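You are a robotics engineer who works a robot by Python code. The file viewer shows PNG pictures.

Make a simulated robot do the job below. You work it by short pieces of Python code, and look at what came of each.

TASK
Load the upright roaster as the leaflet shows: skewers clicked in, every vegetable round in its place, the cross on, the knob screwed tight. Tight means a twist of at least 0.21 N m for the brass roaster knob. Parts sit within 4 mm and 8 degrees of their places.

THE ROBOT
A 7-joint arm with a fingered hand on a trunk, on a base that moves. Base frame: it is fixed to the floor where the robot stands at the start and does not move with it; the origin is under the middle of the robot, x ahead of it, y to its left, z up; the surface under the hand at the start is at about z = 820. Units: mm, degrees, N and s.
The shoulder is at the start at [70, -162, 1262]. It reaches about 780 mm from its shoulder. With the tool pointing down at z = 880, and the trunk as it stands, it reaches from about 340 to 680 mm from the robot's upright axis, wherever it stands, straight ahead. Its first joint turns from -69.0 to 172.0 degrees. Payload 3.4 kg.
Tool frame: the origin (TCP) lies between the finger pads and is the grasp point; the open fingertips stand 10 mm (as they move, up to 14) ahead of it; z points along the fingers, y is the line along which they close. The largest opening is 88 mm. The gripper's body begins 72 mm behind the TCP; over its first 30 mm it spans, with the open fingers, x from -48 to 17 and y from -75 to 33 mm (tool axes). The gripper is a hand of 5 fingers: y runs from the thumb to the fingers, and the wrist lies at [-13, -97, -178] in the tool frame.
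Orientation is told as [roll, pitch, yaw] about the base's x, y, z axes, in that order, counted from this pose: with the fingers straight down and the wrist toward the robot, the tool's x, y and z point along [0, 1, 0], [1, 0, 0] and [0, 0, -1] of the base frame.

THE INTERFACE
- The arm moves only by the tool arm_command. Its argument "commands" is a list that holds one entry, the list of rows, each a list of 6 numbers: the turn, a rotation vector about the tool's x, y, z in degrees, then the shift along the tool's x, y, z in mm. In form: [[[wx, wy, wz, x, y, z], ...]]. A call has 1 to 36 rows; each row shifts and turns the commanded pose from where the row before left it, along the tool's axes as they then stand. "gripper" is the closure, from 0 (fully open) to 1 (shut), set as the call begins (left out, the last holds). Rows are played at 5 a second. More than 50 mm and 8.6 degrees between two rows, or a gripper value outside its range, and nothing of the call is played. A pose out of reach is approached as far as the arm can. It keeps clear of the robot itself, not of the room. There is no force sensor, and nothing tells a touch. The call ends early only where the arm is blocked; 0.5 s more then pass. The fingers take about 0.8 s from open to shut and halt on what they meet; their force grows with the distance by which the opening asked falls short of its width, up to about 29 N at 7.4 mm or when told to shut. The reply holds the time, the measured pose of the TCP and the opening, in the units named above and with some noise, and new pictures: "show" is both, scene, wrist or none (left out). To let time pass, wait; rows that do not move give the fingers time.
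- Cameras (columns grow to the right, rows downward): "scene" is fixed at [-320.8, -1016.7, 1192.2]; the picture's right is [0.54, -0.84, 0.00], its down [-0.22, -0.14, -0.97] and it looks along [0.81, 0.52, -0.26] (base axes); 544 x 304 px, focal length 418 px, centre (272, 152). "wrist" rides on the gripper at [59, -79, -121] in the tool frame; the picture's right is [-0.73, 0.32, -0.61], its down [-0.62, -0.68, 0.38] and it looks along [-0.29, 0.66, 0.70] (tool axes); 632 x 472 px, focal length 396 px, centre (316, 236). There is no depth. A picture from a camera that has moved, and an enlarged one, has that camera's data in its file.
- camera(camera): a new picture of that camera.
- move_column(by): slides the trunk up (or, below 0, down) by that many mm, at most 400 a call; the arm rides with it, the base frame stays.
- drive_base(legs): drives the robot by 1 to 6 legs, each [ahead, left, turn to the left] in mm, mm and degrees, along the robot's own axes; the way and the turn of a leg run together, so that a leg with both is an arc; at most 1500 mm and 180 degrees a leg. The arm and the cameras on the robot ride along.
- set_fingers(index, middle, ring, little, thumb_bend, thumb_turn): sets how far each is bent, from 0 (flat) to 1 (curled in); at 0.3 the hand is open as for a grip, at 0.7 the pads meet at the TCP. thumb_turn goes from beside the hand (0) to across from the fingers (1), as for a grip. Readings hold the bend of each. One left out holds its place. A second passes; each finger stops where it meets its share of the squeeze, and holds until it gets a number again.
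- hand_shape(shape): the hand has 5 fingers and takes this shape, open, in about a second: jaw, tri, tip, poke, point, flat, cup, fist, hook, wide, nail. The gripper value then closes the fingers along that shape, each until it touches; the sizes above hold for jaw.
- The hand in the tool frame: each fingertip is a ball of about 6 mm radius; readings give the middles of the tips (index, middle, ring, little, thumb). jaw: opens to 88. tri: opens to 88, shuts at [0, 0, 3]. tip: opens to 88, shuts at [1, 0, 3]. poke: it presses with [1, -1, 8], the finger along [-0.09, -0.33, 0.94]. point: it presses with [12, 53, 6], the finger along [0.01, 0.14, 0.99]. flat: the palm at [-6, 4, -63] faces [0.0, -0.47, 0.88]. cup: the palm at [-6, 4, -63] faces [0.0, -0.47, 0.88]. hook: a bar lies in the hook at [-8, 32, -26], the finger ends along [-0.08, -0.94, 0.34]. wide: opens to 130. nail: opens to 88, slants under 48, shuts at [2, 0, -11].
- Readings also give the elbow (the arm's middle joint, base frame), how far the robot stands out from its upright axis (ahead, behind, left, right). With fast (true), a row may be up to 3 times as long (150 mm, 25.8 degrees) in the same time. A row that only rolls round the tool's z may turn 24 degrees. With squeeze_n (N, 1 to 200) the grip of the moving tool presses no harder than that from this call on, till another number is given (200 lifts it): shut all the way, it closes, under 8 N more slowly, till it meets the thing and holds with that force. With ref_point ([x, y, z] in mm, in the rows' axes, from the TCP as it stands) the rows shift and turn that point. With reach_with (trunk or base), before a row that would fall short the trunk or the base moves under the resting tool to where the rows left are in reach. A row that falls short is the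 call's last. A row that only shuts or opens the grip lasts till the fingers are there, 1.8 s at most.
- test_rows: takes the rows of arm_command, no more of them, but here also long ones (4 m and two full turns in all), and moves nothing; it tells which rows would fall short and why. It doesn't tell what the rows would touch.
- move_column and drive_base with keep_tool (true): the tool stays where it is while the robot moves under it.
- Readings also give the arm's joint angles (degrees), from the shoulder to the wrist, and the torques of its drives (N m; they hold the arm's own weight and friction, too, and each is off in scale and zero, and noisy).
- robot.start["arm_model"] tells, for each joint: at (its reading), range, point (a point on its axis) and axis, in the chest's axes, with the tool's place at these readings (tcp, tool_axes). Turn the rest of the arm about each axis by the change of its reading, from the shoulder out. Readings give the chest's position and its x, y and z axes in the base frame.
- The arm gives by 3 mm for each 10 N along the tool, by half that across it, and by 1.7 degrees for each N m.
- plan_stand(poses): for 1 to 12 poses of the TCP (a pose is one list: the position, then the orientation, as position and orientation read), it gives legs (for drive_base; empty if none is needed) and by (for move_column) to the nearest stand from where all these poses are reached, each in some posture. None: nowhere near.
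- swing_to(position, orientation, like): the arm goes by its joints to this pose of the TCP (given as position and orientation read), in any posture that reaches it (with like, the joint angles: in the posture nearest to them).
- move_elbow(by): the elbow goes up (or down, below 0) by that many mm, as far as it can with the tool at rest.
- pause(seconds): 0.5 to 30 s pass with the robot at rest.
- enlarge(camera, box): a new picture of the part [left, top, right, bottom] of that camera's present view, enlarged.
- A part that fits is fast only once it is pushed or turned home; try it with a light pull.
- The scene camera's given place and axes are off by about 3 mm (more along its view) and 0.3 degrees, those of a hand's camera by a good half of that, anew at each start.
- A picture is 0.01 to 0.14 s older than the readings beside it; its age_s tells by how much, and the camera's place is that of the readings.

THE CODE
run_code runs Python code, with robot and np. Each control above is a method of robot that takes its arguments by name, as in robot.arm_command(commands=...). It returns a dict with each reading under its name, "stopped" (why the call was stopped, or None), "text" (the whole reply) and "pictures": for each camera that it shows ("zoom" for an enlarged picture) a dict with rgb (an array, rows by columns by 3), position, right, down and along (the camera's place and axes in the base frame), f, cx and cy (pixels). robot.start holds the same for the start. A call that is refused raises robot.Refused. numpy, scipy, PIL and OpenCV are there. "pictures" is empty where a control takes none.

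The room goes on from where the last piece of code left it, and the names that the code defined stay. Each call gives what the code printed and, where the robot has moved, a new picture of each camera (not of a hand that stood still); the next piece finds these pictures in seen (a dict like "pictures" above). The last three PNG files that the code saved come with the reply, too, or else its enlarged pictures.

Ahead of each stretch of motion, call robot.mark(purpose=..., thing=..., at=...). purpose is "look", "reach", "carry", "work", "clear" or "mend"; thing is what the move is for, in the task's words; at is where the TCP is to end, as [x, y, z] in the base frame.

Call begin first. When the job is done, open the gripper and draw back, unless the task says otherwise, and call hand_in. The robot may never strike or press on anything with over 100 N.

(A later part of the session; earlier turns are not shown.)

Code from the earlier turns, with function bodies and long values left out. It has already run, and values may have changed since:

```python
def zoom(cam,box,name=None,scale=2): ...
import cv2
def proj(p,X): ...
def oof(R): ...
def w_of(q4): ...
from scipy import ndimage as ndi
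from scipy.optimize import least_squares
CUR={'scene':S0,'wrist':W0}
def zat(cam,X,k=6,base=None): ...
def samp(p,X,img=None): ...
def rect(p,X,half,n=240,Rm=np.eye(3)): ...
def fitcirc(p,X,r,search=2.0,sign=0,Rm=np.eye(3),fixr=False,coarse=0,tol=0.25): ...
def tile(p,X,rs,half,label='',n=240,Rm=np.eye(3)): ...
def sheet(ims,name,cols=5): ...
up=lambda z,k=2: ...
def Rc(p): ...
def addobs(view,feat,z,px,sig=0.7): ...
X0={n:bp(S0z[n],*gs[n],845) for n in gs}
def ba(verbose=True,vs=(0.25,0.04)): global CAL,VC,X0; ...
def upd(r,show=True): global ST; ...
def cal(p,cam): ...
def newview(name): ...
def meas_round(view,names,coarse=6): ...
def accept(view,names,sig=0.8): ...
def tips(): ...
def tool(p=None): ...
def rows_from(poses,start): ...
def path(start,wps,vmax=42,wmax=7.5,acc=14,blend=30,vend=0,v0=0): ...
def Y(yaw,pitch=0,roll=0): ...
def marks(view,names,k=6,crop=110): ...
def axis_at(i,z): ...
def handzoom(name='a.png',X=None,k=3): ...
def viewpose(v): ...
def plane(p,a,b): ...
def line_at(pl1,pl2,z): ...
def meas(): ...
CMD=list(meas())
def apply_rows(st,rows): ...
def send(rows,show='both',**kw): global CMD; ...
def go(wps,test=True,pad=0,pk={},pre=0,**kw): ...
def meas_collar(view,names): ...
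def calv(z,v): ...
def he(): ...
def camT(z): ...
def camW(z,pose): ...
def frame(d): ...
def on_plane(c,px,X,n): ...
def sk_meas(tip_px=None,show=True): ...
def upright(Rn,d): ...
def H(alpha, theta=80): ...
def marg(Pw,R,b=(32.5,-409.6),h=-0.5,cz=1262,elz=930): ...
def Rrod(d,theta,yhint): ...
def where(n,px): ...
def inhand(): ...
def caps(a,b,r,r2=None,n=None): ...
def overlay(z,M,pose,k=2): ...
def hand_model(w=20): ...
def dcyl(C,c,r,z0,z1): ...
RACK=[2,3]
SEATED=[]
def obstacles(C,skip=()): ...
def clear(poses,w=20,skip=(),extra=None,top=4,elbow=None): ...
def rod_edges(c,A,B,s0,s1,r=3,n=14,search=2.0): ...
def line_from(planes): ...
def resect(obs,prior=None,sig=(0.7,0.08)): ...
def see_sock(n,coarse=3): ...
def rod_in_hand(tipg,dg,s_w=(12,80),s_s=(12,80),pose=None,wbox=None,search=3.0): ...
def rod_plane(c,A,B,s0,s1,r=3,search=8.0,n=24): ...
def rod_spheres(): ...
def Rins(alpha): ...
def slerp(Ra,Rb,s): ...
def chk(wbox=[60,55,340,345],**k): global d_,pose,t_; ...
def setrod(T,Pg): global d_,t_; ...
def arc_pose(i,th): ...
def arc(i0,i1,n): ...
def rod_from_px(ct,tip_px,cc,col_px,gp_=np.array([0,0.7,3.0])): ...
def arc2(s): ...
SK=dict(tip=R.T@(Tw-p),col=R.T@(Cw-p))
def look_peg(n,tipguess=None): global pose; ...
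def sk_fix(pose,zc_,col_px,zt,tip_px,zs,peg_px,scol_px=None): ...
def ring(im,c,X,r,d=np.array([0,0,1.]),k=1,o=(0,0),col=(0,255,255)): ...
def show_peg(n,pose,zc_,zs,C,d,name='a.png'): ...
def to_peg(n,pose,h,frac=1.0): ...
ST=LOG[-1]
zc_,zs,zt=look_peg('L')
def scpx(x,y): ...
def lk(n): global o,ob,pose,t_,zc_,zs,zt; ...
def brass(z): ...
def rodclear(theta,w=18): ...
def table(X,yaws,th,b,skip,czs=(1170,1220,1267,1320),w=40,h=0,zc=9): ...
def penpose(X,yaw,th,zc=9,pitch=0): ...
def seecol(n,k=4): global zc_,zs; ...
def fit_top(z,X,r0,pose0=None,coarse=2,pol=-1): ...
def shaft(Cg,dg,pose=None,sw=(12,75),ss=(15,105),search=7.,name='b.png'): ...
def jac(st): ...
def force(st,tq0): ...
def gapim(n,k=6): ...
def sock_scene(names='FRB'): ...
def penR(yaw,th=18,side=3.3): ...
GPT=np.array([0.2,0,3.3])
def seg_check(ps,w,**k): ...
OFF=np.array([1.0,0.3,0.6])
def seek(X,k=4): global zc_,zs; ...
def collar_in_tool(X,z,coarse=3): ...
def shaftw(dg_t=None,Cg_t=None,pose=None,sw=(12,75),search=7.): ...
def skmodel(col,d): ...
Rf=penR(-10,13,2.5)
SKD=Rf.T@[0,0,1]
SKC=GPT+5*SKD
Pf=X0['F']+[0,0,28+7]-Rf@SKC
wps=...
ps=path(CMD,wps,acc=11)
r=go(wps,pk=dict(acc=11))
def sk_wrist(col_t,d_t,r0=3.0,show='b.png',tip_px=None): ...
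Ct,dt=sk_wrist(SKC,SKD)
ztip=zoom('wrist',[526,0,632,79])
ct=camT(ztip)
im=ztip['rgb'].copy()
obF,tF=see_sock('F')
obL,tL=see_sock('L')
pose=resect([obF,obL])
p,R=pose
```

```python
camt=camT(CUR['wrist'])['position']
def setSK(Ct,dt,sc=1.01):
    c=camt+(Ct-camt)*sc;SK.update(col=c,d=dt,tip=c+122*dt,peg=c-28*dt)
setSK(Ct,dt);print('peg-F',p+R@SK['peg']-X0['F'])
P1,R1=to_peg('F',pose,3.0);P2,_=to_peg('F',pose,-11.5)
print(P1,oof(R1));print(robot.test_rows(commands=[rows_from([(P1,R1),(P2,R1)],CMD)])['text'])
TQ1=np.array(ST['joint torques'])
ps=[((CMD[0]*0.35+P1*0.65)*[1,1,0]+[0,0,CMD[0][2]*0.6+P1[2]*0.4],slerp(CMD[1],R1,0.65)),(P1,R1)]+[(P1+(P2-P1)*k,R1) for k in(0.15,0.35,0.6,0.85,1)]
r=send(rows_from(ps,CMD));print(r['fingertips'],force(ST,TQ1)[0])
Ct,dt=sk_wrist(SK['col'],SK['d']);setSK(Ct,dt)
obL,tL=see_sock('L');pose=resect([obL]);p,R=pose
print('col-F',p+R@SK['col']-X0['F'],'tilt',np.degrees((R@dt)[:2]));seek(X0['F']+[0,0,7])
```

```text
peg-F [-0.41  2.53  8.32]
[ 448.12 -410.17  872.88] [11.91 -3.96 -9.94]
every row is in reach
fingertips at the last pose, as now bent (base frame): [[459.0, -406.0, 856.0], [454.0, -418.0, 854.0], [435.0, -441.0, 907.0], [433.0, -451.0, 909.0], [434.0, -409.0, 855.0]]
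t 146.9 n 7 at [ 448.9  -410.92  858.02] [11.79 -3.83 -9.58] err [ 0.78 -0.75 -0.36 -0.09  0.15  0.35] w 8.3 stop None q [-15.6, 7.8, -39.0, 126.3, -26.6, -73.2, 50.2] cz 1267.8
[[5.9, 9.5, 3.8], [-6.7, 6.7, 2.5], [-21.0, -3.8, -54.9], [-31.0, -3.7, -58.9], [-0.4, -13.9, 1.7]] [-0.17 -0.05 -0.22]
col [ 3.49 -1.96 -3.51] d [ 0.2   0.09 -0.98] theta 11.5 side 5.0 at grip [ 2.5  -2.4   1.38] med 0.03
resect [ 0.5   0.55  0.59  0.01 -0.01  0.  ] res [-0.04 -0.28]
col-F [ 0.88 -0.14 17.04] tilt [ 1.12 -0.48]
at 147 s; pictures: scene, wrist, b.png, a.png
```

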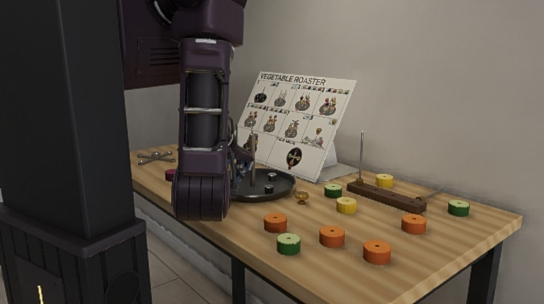

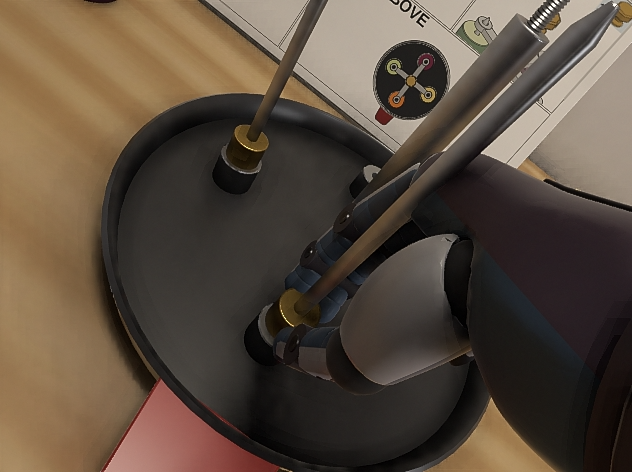

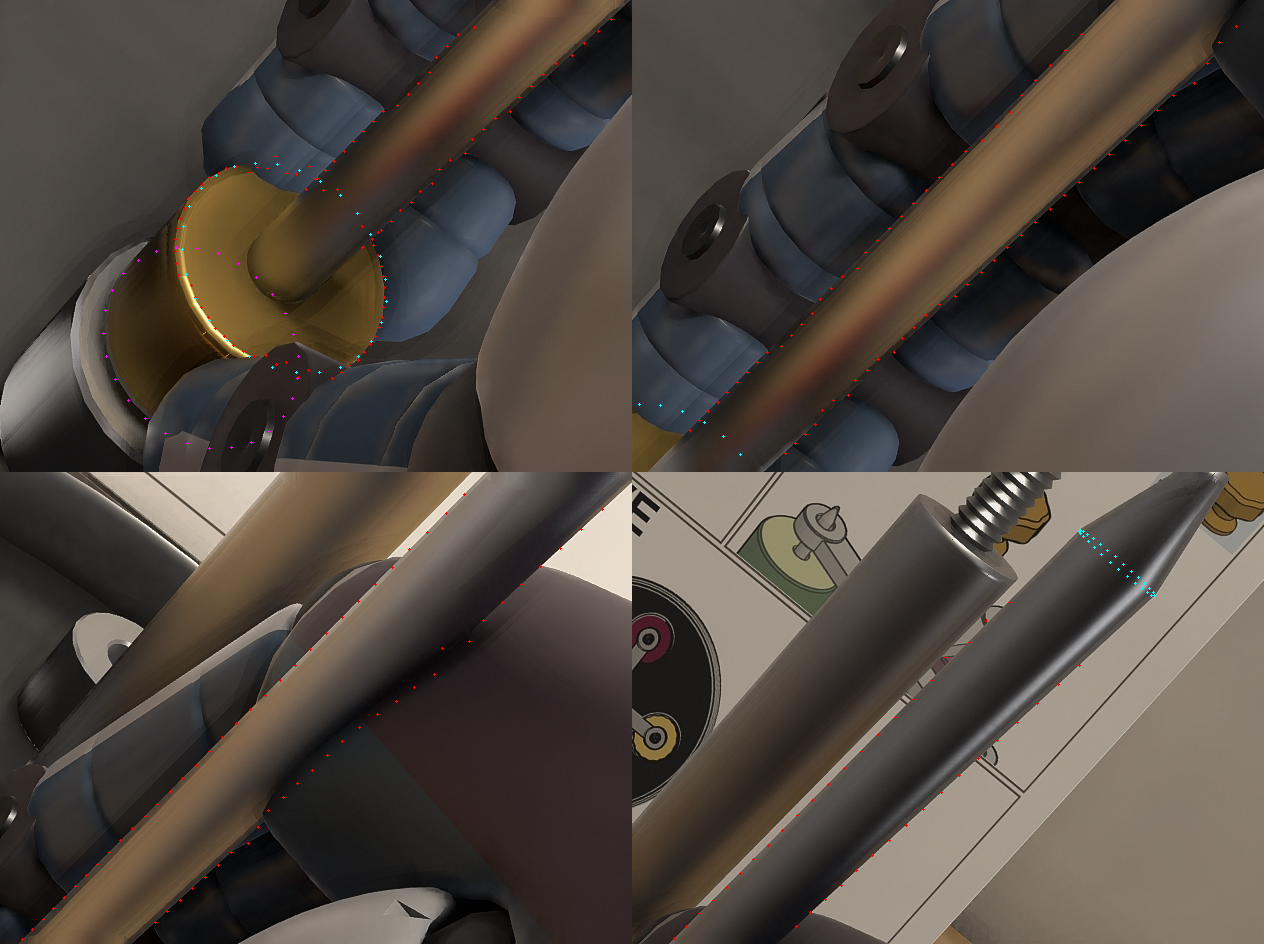

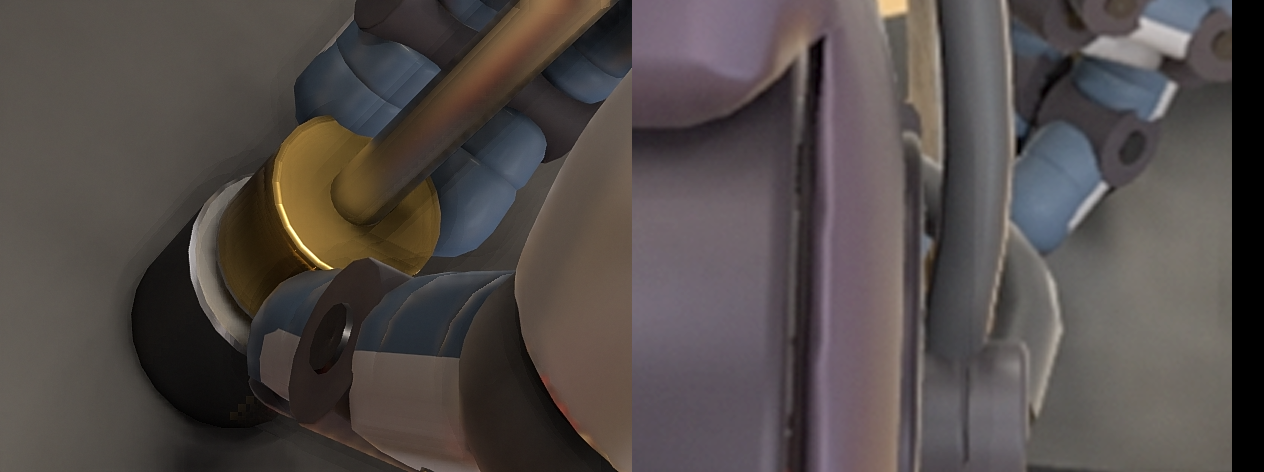

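```python
robot.mark(purpose='work',thing='skewer',at=[448,-411,856])
PF0=CMD[0].copy();RF0=CMD[1].copy();TQ1=np.array(ST['joint torques'])
def press(P0,R0,offs,n,ref='L'):
    global Ct,dt,pose
    r=send(rows_from([(P0+np.array(a,float),R0) for a in offs],CMD));print(r['fingertips'],'F',force(ST,TQ1)[0])
    Ct,dt=sk_wrist(SK['col'],SK['d']);setSK(Ct,dt)
    ob=[see_sock(k)[0] for k in ref];pose=resect(ob);p,R=pose
    print('col-sock',p+R@SK['col']-X0[n],'tilt',np.degrees((R@dt)[:2]));return r
r=press(PF0,RF0,[(-0.2,0.1,-1.5),(-0.4,0.2,-3.5),(-0.5,0.3,-5.5)],'F');seek(X0['F']+[0,0,7])
```

```text
t 147.9 n 3 at [ 447.14 -410.42  855.81] [11.91 -4.06 -9.8 ] err [-0.48 -0.55  2.93 -0.01 -0.1   0.14] w 9.2 stop None q [-15.9, 7.8, -39.1, 125.7, -27.2, -72.4, 50.7] cz 1267.4
[[6.8, 10.2, 3.8], [-7.1, 7.9, 3.2], [-21.0, -3.8, -54.9], [-31.0, -3.7, -58.9], [-0.3, -13.2, 1.6]] F [-1.5   3.51 -5.53]
col [ 4.21 -1.83 -5.2 ] d [ 0.2   0.1  -0.98] theta 11.4 side 5.5 at grip [ 3.22 -2.31 -0.32] med 0.029
resect [ 0.37 -0.02  0.45  0.   -0.01 -0.  ] res [ 0.09 -0.16]
col-sock [-0.96  0.14 16.52] tilt [ 1.28 -0.71]
at 148 s; pictures: scene, wrist, b.png, a.png
```

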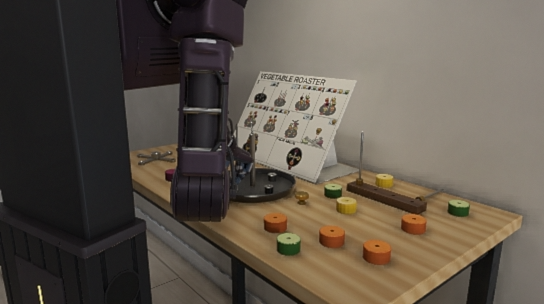

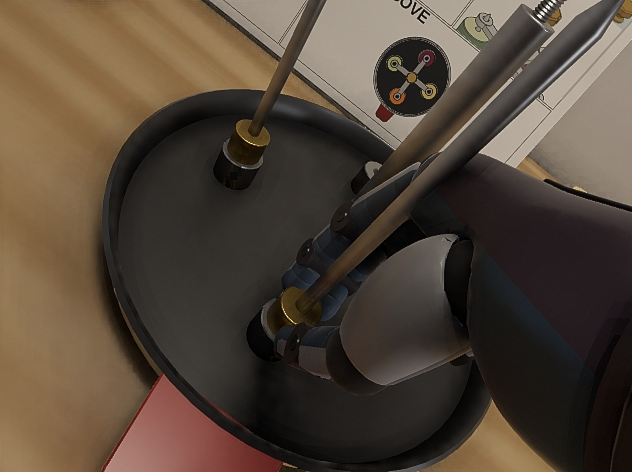

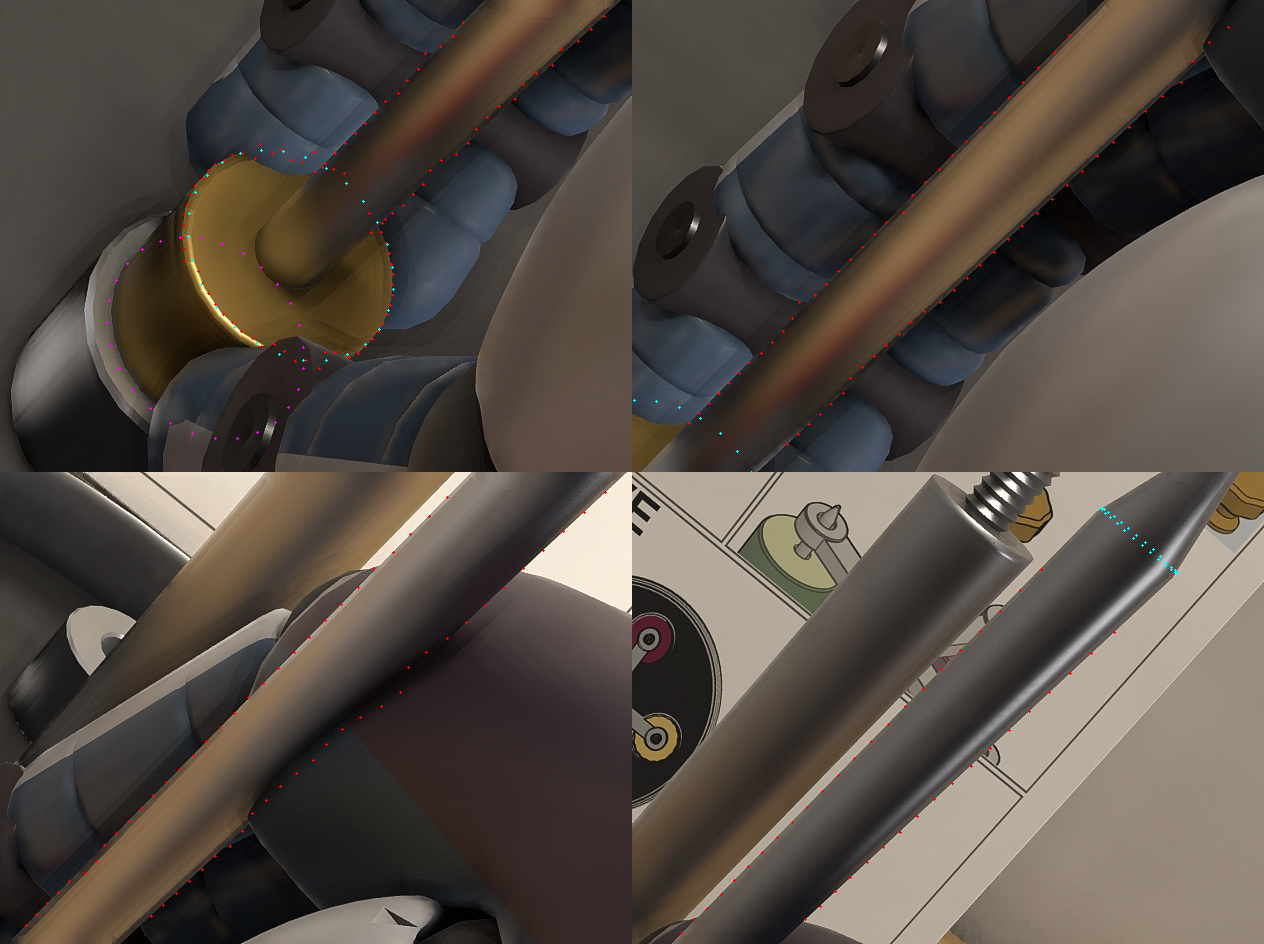

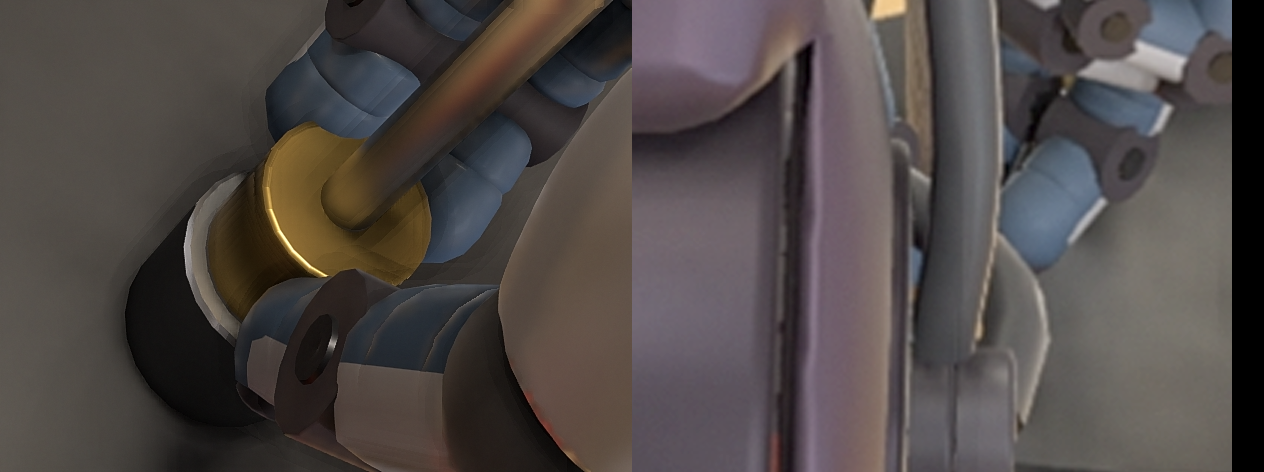

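```python
zA=zc_
r=press(PF0,RF0,[(-0.2,0,-7.5),(0.2,-0.3,-9.5),(0.3,-0.4,-10.5)],'F');seek(X0['F']+[0,0,7])
sheet([zA['rgb'],zc_['rgb']],'a.png')
```

```text
t 148.8 n 3 at [ 448.19 -411.11  854.94] [12.19 -4.34 -9.83] err [-0.23 -0.54  7.05  0.21 -0.42  0.13] w 9.2 stop None q [-16.0, 7.9, -38.8, 125.3, -27.1, -71.6, 51.0] cz 1266.4
[[9.2, 8.5, 3.6], [-6.7, 7.7, 2.7], [-21.0, -3.8, -54.9], [-31.0, -3.7, -58.9], [0.1, -13.9, 2.3]] F [  5.44   3.01 -17.1 ]
col [ 4.06 -1.32 -4.78] d [ 0.21  0.08 -0.97] theta 12.1 side 4.5 at grip [ 3.02 -1.72  0.09] med 0.029
resect [ 0.25  0.16  0.3   0.   -0.01  0.  ] res [ 0.01 -0.13]
col-sock [ 0.48 -0.54 15.09] tilt [ 0.17 -0.1 ]
at 149 s; pictures: scene, wrist, b.png, a.png
```

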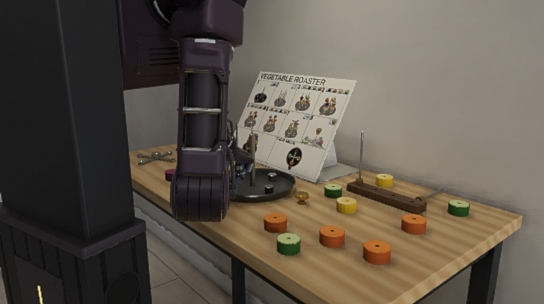

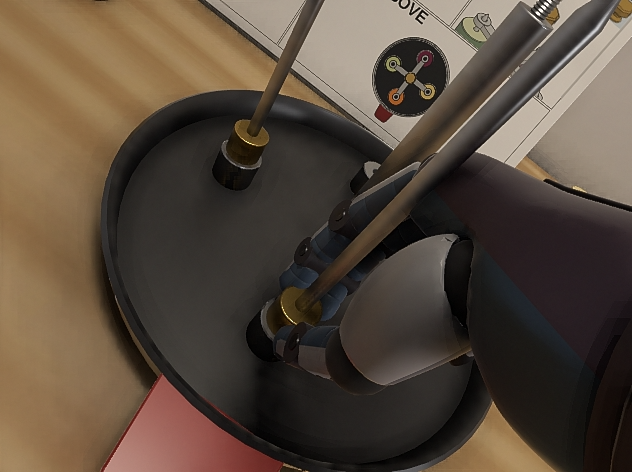

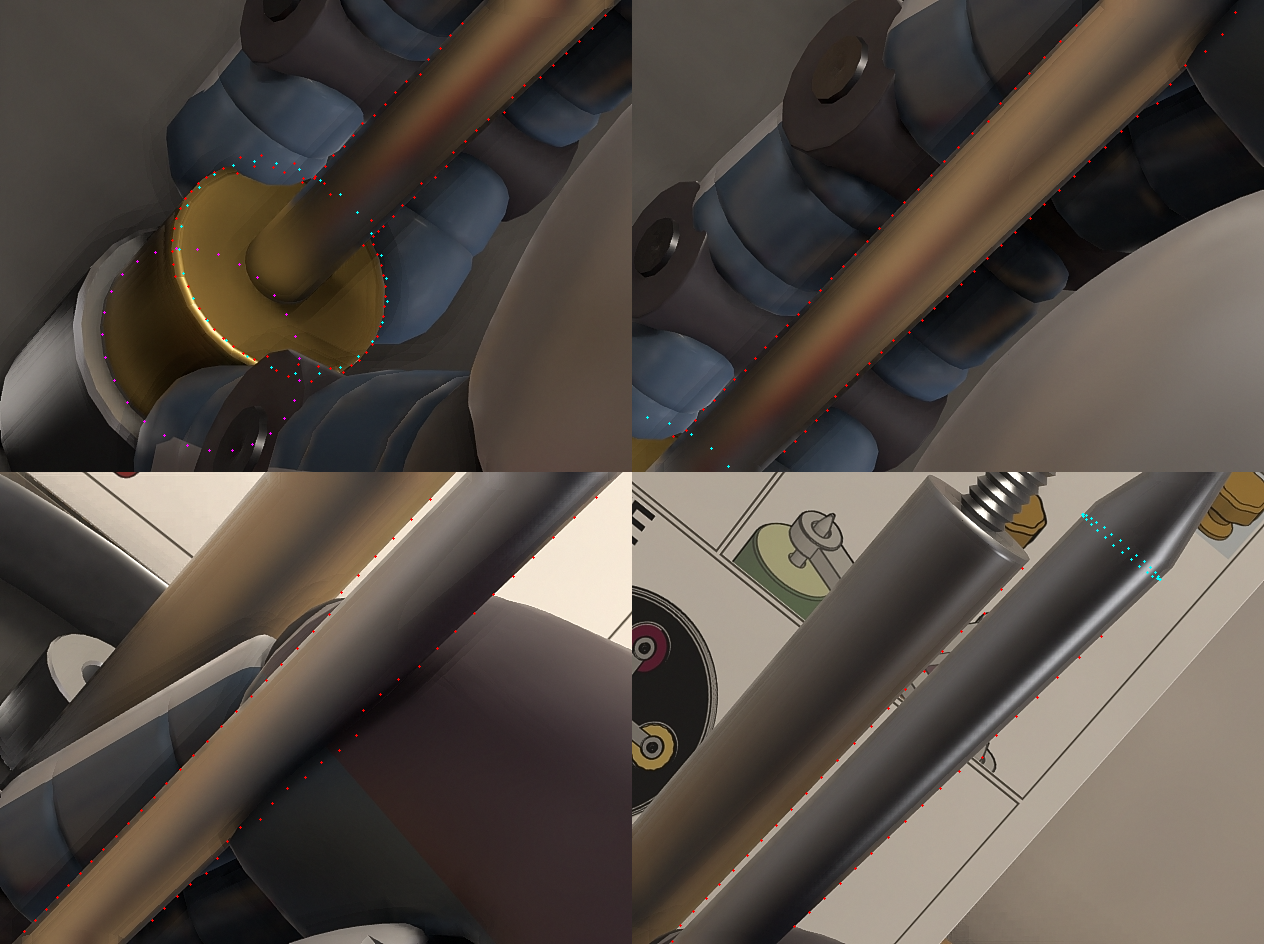

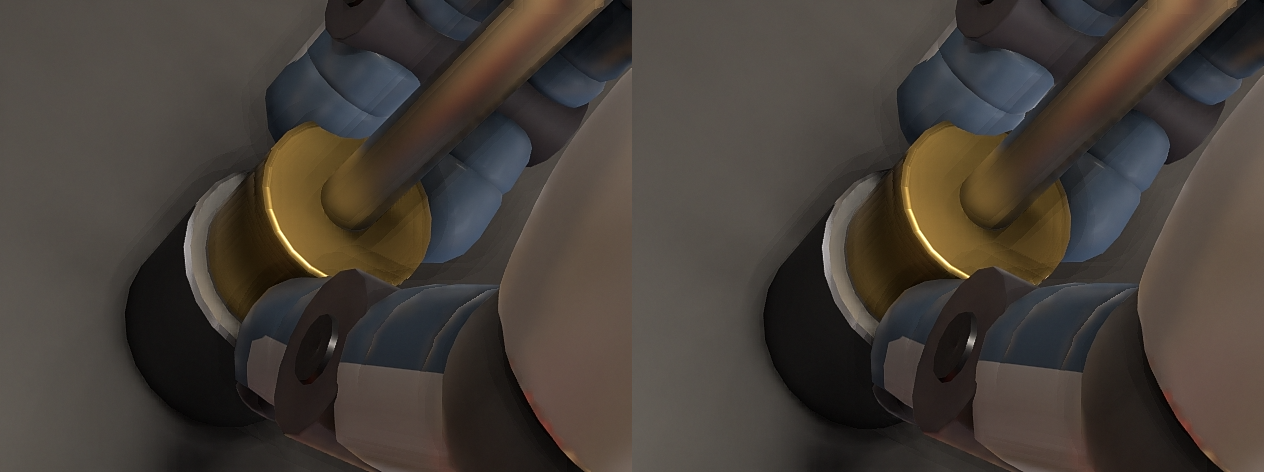

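```python
zA=zc_
r=press(PF0,RF0,[(0,-0.2,-7),(-0.3,0,-3),(-0.4,0,0)],'F');seek(X0['F']+[0,0,7])
sheet([zA['rgb'],zc_['rgb']],'a.png')
```

```text
t 149.6 n 3 at [ 448.08 -411.5   857.43] [11.76 -3.84 -9.86] err [ 0.36 -1.33 -0.95 -0.12  0.15  0.07] w 9.1 stop None q [-16.0, 7.6, -38.9, 126.0, -27.0, -72.9, 50.3] cz 1266.1
[[9.2, 8.5, 3.6], [-7.0, 7.7, 2.6], [-21.0, -3.8, -54.9], [-31.0, -3.7, -58.9], [0.1, -13.9, 2.3]] F [0.86 2.12 6.  ]
col [ 4.76 -2.91 -5.5 ] d [ 0.19  0.1  -0.98] theta 11.2 side 5.6 at grip [ 3.79 -3.4  -0.62] med 0.027
resect [-0.28  0.74 -0.35 -0.    0.01  0.02] res [-0.25  0.04]
col-sock [-1.66  0.49 17.68] tilt [ 1.66 -0.85]
at 150 s; pictures: scene, wrist, b.png, a.png
```

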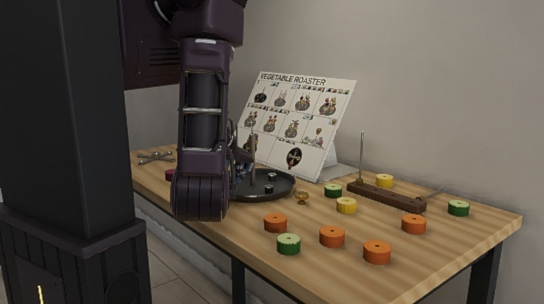

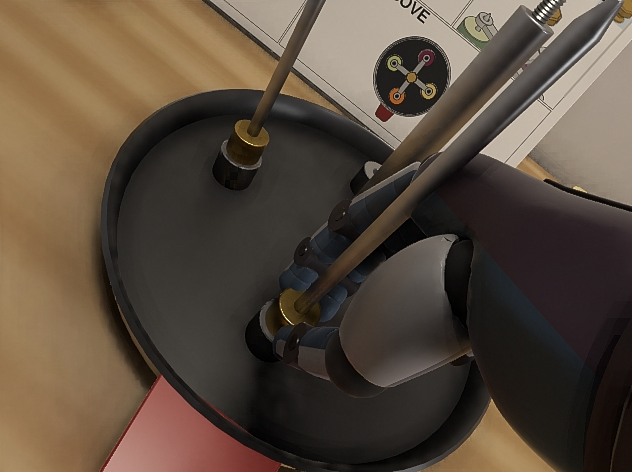

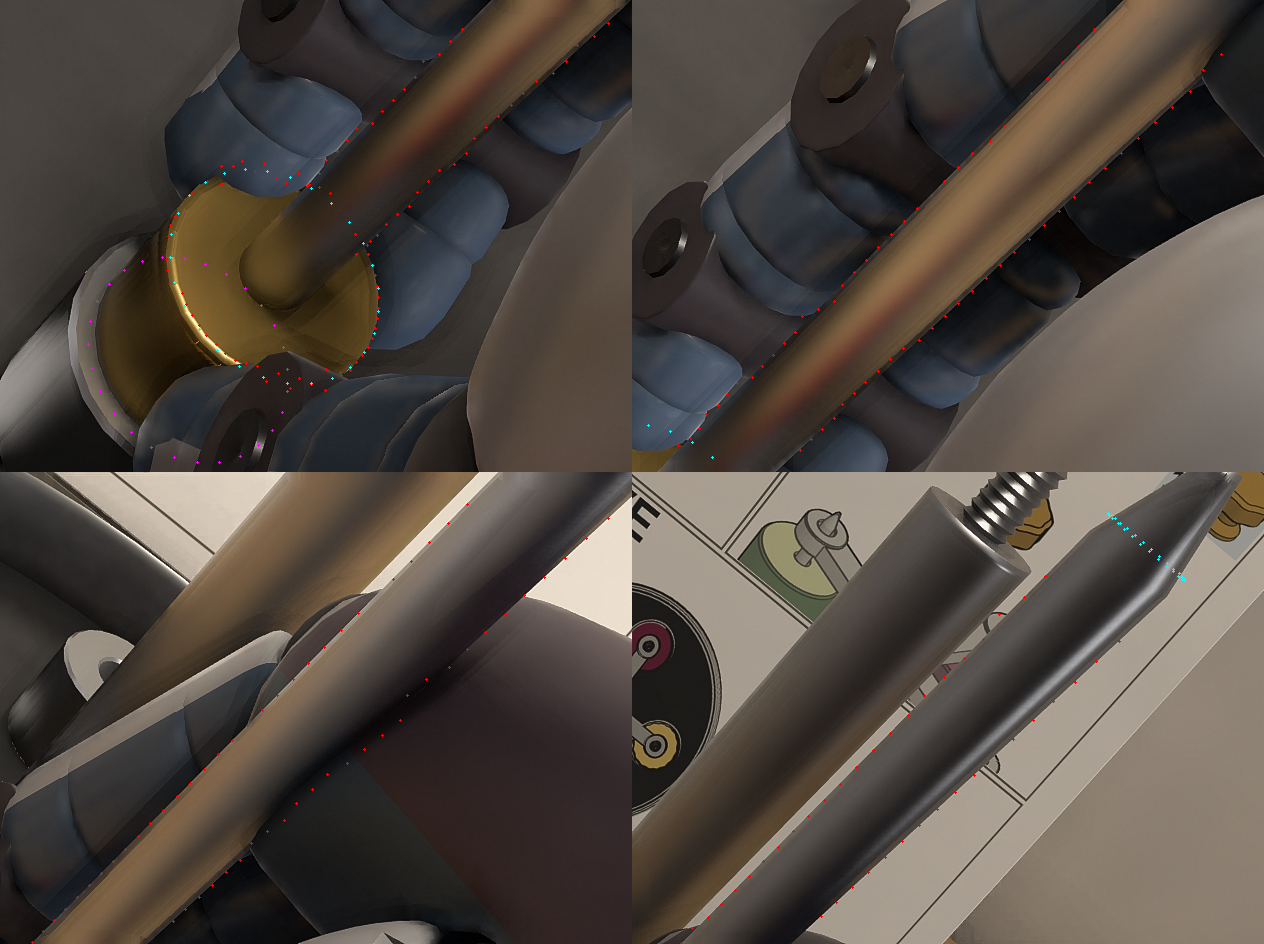

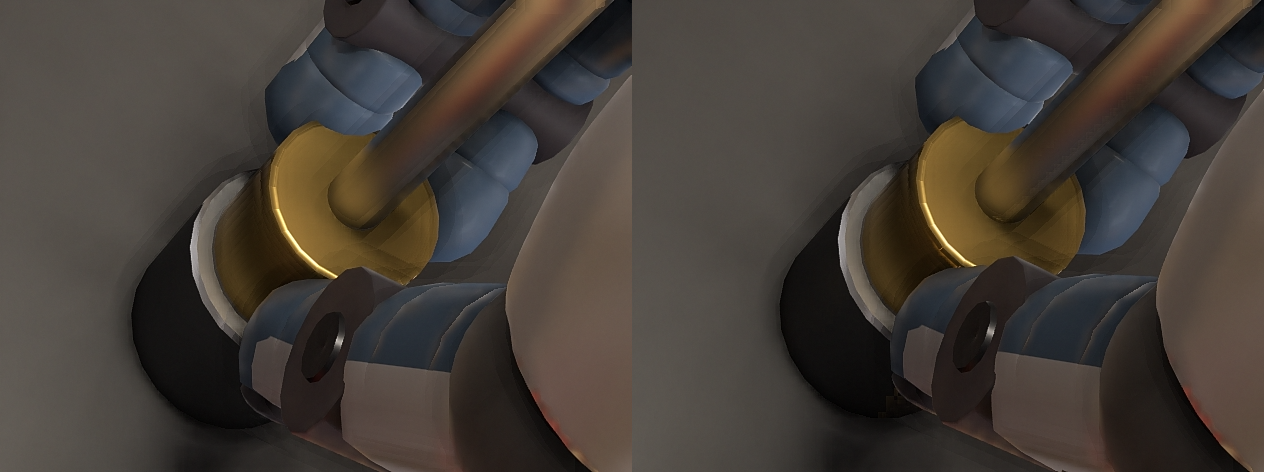

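```python
SEATED[:]=['L','F'];RACK[:]=[3]
def xh_of(R):
    x=R[:,0]*[1,1,0];return x/np.linalg.norm(x)
Rk=penR(20,16,3.8);Pk=X0['kc3']+[0,0,-4.6]-Rk@GPT;xk=xh_of(Rk);xf=xh_of(RF0)
OFF=np.array([0.3,-0.5,0.2])
wps=[(PF0-xf*30+[0,0,12],RF0,None,15),(np.array([520,-620,900.]),penR(5,14,3.8),None,70),(Pk-xk*52+[-12,-4,24],Rk,None,35),(Pk-xk*16+OFF+[0,0,5],Rk,None,10),(Pk+OFF,Rk,12)]
ps=path(CMD,wps);seg_check(ps,36,top=7)
```

```text
n 14 margin [14, 10, 11, 20, 40, 50, 52]
[('rack3', (1.0, 9, (7, 29, -10))), ('rackbar', (4.3, 13, (0, -24, 2))), ('skF', (6.7, 0, (1, 3, -74))), ('sockF', (12.3, 0, (0, -24, 2))), ('post', (16.4, 0, (8, 36, -25))), ('handle', (18.5, 0, (0, -24, 2))), ('rim', (19.9, 0, (0, -24, 2)))]
at 150 s; pictures: none, as the robot has not moved
```

```python
wps=[(PF0-xf*30+[0,0,12],RF0,None,15),(np.array([520,-640,900.]),penR(5,14,3.8),None,70),(Pk-xk*68+[-8,-6,26],Rk,None,30),(Pk-xk*18+OFF+[0,0,6],Rk,None,10),(Pk+OFF,Rk,12)]
ps=path(CMD,wps);seg_check(ps,36,top=5)
fine=path(CMD,wps,vmax=8,wmax=1.5);print(clear(fine,36,top=5))
```

```text
n 15 margin [14, 10, 10, 18, 37, 54, 50, 53]
[('rackbar', (4.3, 14, (0, -24, 2))), ('rack3', (5.2, 14, (1, 3, -74))), ('skF', (6.7, 0, (1, 3, -74))), ('sockF', (12.2, 0, (0, -24, 2))), ('post', (16.4, 0, (8, 36, -25)))]
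[('rackbar', (4.3, 57, (0, -24, 2))), ('rack3', (5.2, 57, (1, 3, -74))), ('skF', (6.1, 0, (1, 3, -74))), ('sockF', (12.0, 0, (0, -24, 2))), ('post', (16.4, 1, (8, 36, -25)))]
at 150 s; pictures: none, as the robot has not moved
```

```python
robot.mark(purpose='clear',thing='skewer',at=PF0.round().tolist())
r=send([[0]*6],gripper=0.6)
robot.mark(purpose='reach',thing='skewer',at=Pk.round().tolist())
r=go(wps)
if r:
    seek(X0['kc3']-[0,0,5]);g,pose,t1=collar_in_tool(X0['kc3'],zc_);sheet([t1],'b.png')
```

```text
t 151.1 n 1 at [ 448.37 -410.04  858.32] [11.95 -4.05 -9.82] err [ 0.65  0.12 -0.06  0.03 -0.09  0.12] w 36.6 stop None q [-16.0, 7.6, -38.9, 126.2, -27.1, -72.8, 50.3] cz 1266.4
t 155.2 n 15 at [ 635.52 -672.14  854.07] [15.95 -3.83 20.11] err [ 1.8   0.06  0.41 -0.04 -0.05  0.11] w 36.3 stop None q [22.0, 46.8, -30.3, 78.6, 78.3, -45.3, -17.4] cz 1266.4
resect [-0.95 -0.64 -0.68 -0.   -0.    0.  ] res [-0.09  0.33]
r 8.99 0.08 grip point in tool [ 1.48 -0.72  3.96] cmd-true [-0.85  0.58  0.27]
at 155 s; pictures: scene, wrist, a.png, b.png
```

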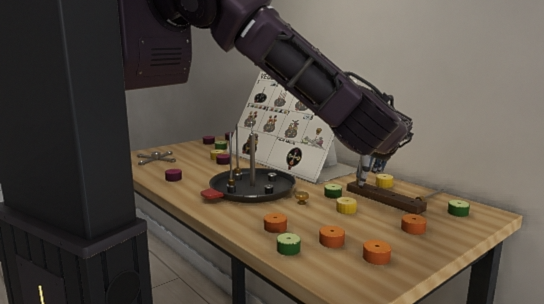

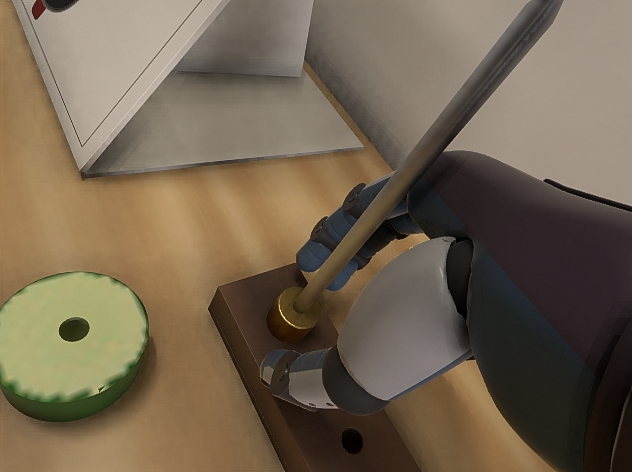

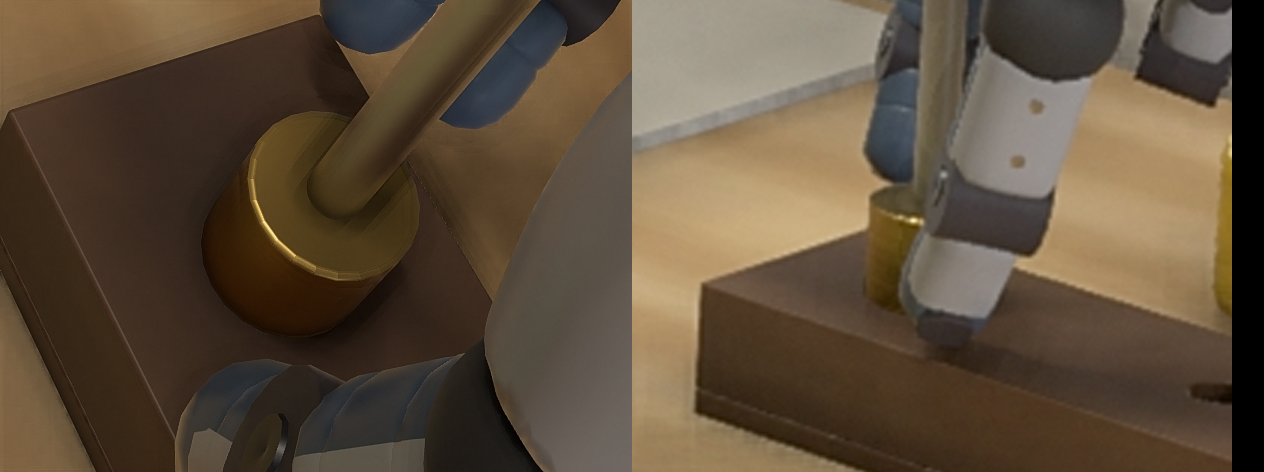

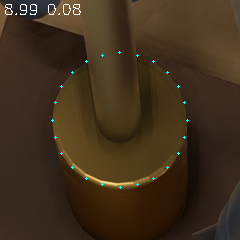

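```python
dd=g-GPT-[0,0,0.3]
r=send([[0,0,0,*dd]]+[[0]*6]*6,gripper=1.0,squeeze_n=14)
print(r['fingertips'])
RACK[:]=[]
SKD=np.array([0.207,0.071,-0.976]);SKC=np.array([2.5,-0.7,-1.6]);SK.update(col=SKC,d=SKD)
Rr=upright(penR(30,12,4),SKD);Pr=X0['R']+[0,0,28+6]-Rr@SKC
wps=[(CMD[0]+[0,0,32],CMD[1],12,12),(np.array([545,-575,898.]),Rr,None,50),(Pr+[8,-14,12],Rr,None,14),(Pr+OFF,Rr,12)]
ps=path(CMD,wps,acc=11);seg_check(ps[3:],12,top=6,extra=skmodel(SKC,SKD))
```

```text
t 157.0 n 7 at [ 633.36 -670.62  853.31] [15.95 -3.77 20.13] err [ 0.77  0.58 -0.31 -0.06  0.01  0.12] w 11.9 stop None q [21.8, 46.9, -30.3, 78.9, 78.0, -45.1, -17.0] cz 1266.4
[[7.7, 9.5, 4.4], [-8.2, 9.7, 3.0], [-20.1, -6.4, -48.4], [-29.7, -6.2, -53.6], [0.3, -12.7, 1.9]]
n 8 margin [52, 35, 23, 20]
[('sockR', (1.8, 7, (-3, -2, 25))), ('gm', (16.3, 1, (-3, -2, 25))), ('floor', (19.6, 7, (-3, -2, 25))), ('rim', (20.5, 4, (-3, -2, 25))), ('rackbar', (21.2, 0, (-3, -2, 25))), ('table', (25.6, 7, (-3, -2, 25)))]
at 157 s; pictures: scene, wrist
```

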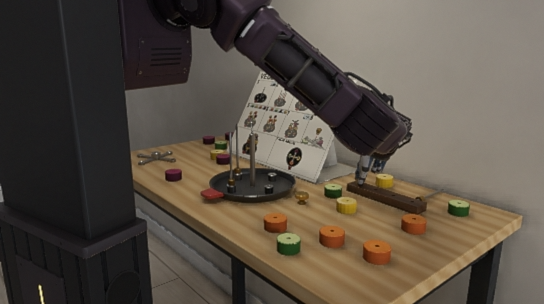

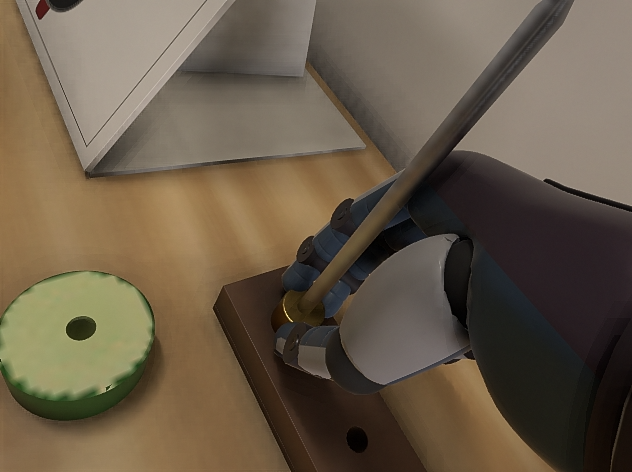

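```python
robot.mark(purpose='carry',thing='skewer',at=Pr.round().tolist())
r=go(wps,pk=dict(acc=11))
if r:
    print(r['fingertips']);seek(X0['R']+[0,0,14])
    Ct,dt=sk_wrist(SKC,SKD);setSK(Ct,dt)
    obR,tR=see_sock('R');obL,tL=see_sock('L');pose=resect([obR,obL]);p,R=pose
    print('peg-R',p+R@SK['peg']-X0['R'],'tilt',np.degrees((R@dt)[:2]))
```

```text
t 159.6 n 11 at [ 492.08 -491.07  877.39] [12.33 -4.04 30.06] err [-0.82  1.35  0.86  0.29  0.2   0.08] w 11.3 stop None q [4.5, 42.1, -36.3, 123.7, 33.8, -55.1, 21.8] cz 1266.4
[[7.1, 9.9, 2.6], [-8.2, 9.7, 3.0], [-21.2, -3.8, -55.7], [-31.0, -5.3, -58.8], [0.3, -12.4, 1.6]]
col [ 1.36 -0.26 -2.63] d [ 0.23  0.09 -0.97] theta 13.2 side 5.0 at grip [ 0.22 -0.7   2.22] med 0.028
resect [ 0.78  0.1   0.11  0.02 -0.01 -0.08] res [-0.54 -0.02  0.95 -0.09]
peg-R [ 2.   -0.45  6.76] tilt [0.4  1.22]
at 160 s; pictures: scene, wrist, a.png, b.png
```

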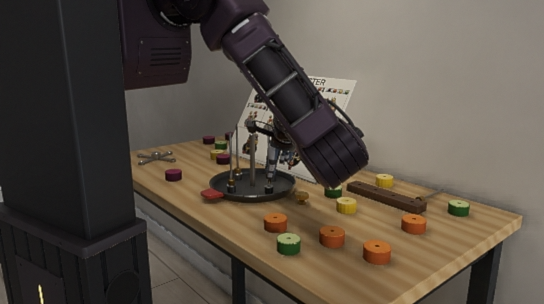

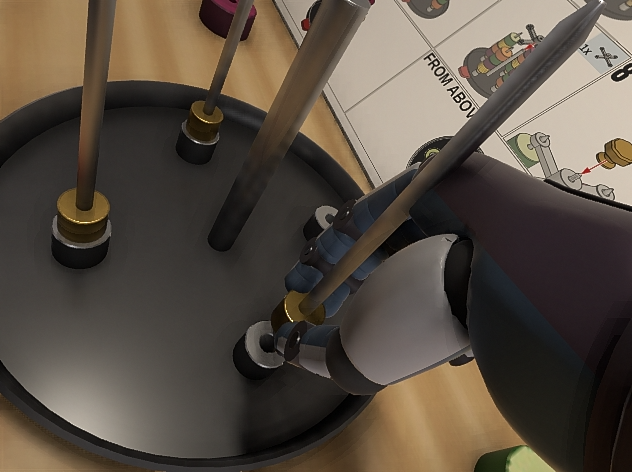

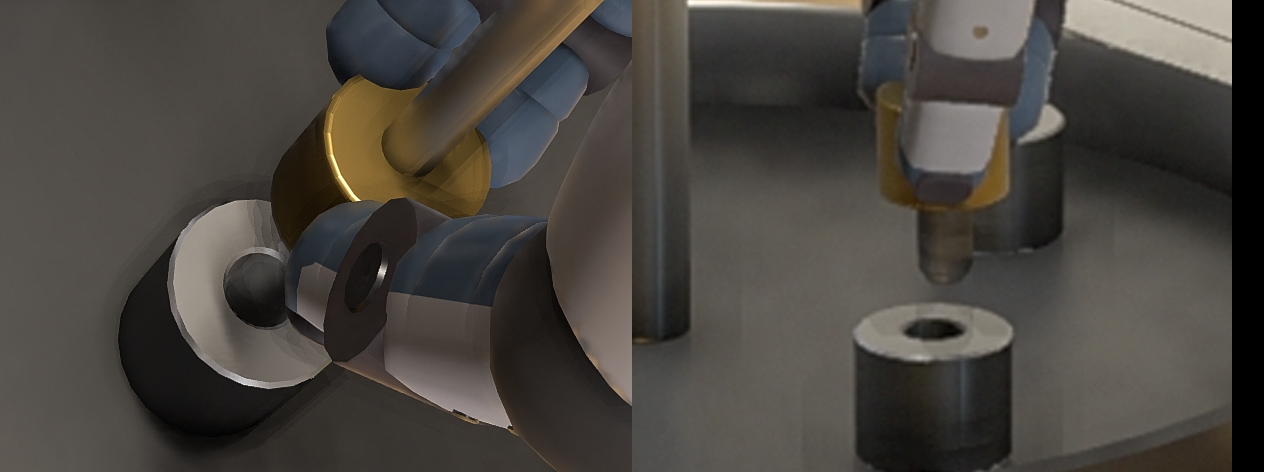

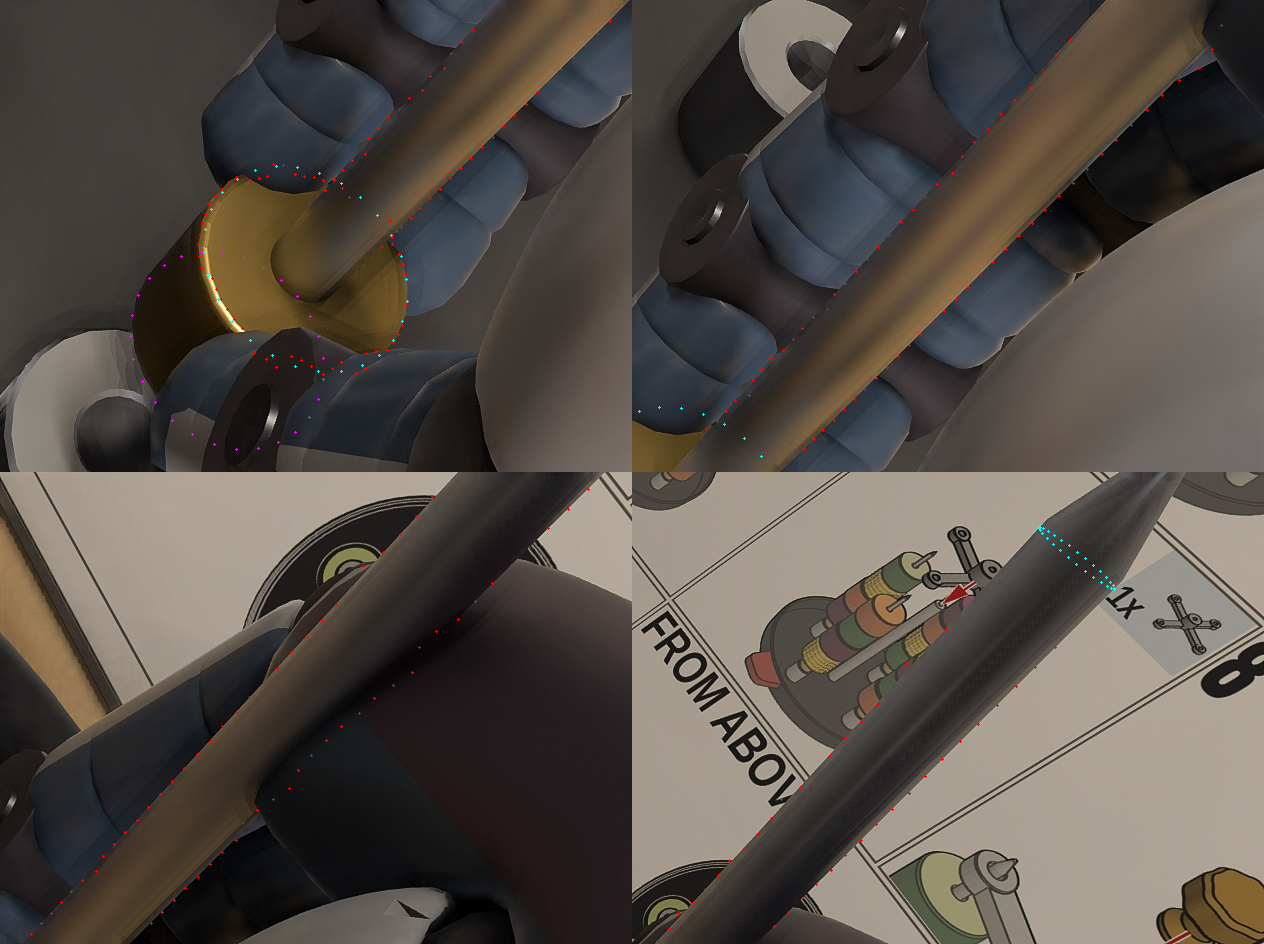

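```python
P1,R1=to_peg('R',pose,3.0);P2,_=to_peg('R',pose,-11.5)
TQ1=np.array(ST['joint torques'])
ps=[(P1+[0,0,1],R1)]+[(P1+(P2-P1)*k,R1) for k in(0.1,0.3,0.58,0.85,1)]
r=send(rows_from(ps,CMD));print(r['fingertips'],force(ST,TQ1)[0]);seek(X0['R']+[0,0,7]);g0R=gapim('R');zA=zc_
```

```text
t 161.4 n 6 at [ 490.02 -491.91  859.31] [13.04 -5.11 29.91] err [-0.7   0.62  1.05  0.23  0.03 -0.01] w 11.4 stop None q [2.4, 42.0, -36.7, 120.7, 33.4, -50.0, 19.9] cz 1266.0
[[7.1, 9.9, 2.6], [-7.7, 10.8, 3.9], [-21.2, -3.8, -55.7], [-31.0, -5.3, -58.8], [-1.0, -11.7, 1.9]] [-0.49 -1.4   0.68]
at 161 s; pictures: scene, wrist, a.png
```

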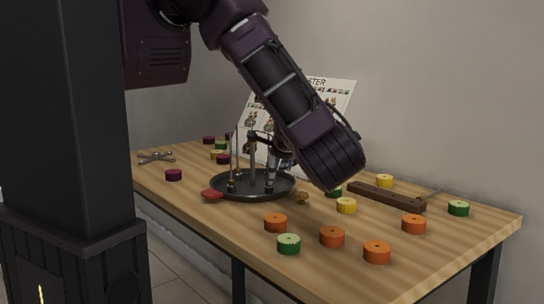

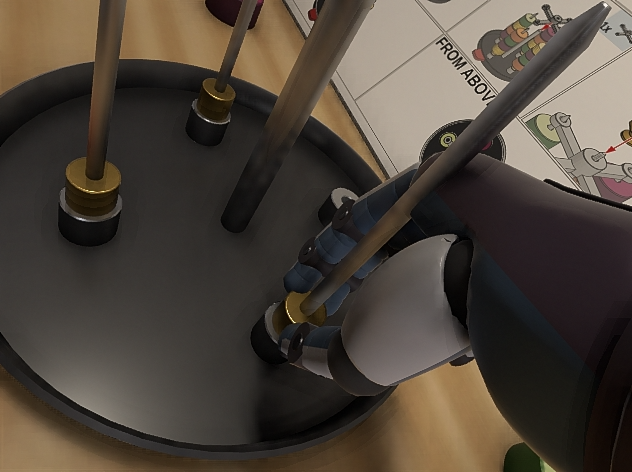

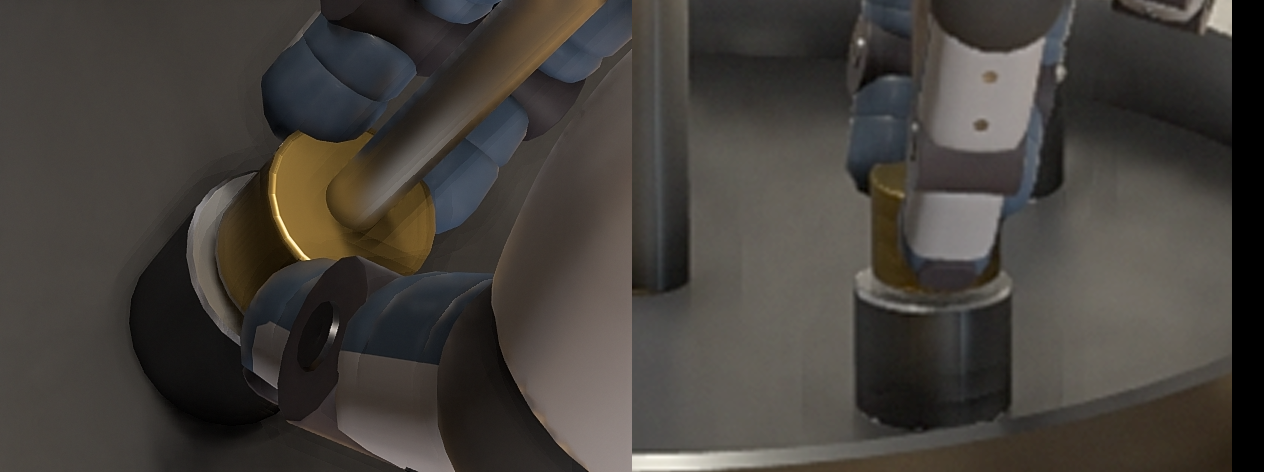

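```python
robot.mark(purpose='work',thing='skewer',at=[490,-492,857])
PR0=CMD[0].copy();RR0=CMD[1].copy();TQ1=np.array(ST['joint torques'])
r=press(PR0,RR0,[(-0.1,0,-1.5),(-0.3,0,-4),(-0.5,0,-6.8),(-0.6,0,-9)],'R',ref='L');seek(X0['R']+[0,0,7]);g1R=gapim('R');zB=zc_
sheet([g0R,g1R],'b.png');sheet([zA['rgb'],zB['rgb']],'a.png')
```

```text
t 162.3 n 4 at [ 490.8  -490.36  856.49] [13.   -5.61 30.05] err [ 0.68  2.16  7.23  0.44 -0.42  0.13] w 12.1 stop None q [2.2, 41.9, -36.8, 120.0, 33.4, -48.8, 19.4] cz 1266.8
[[7.4, 9.5, 2.5], [-7.2, 11.2, 1.5], [-21.2, -3.8, -55.7], [-31.0, -5.3, -58.8], [-1.1, -11.8, 1.7]] F [ -1.31   0.25 -13.57]
col [ 1.46  0.58 -3.74] d [ 0.23  0.09 -0.97] theta 13.2 side 5.0 at grip [0.32 0.14 1.11] med 0.036
resect [ 0.17 -0.49 -0.34 -0.01  0.   -0.01] res [0.08 0.17]
col-sock [ 0.98  0.46 14.6 ] tilt [-0.64 -0.11]
at 162 s; pictures: scene, wrist, b.png, a.png
```

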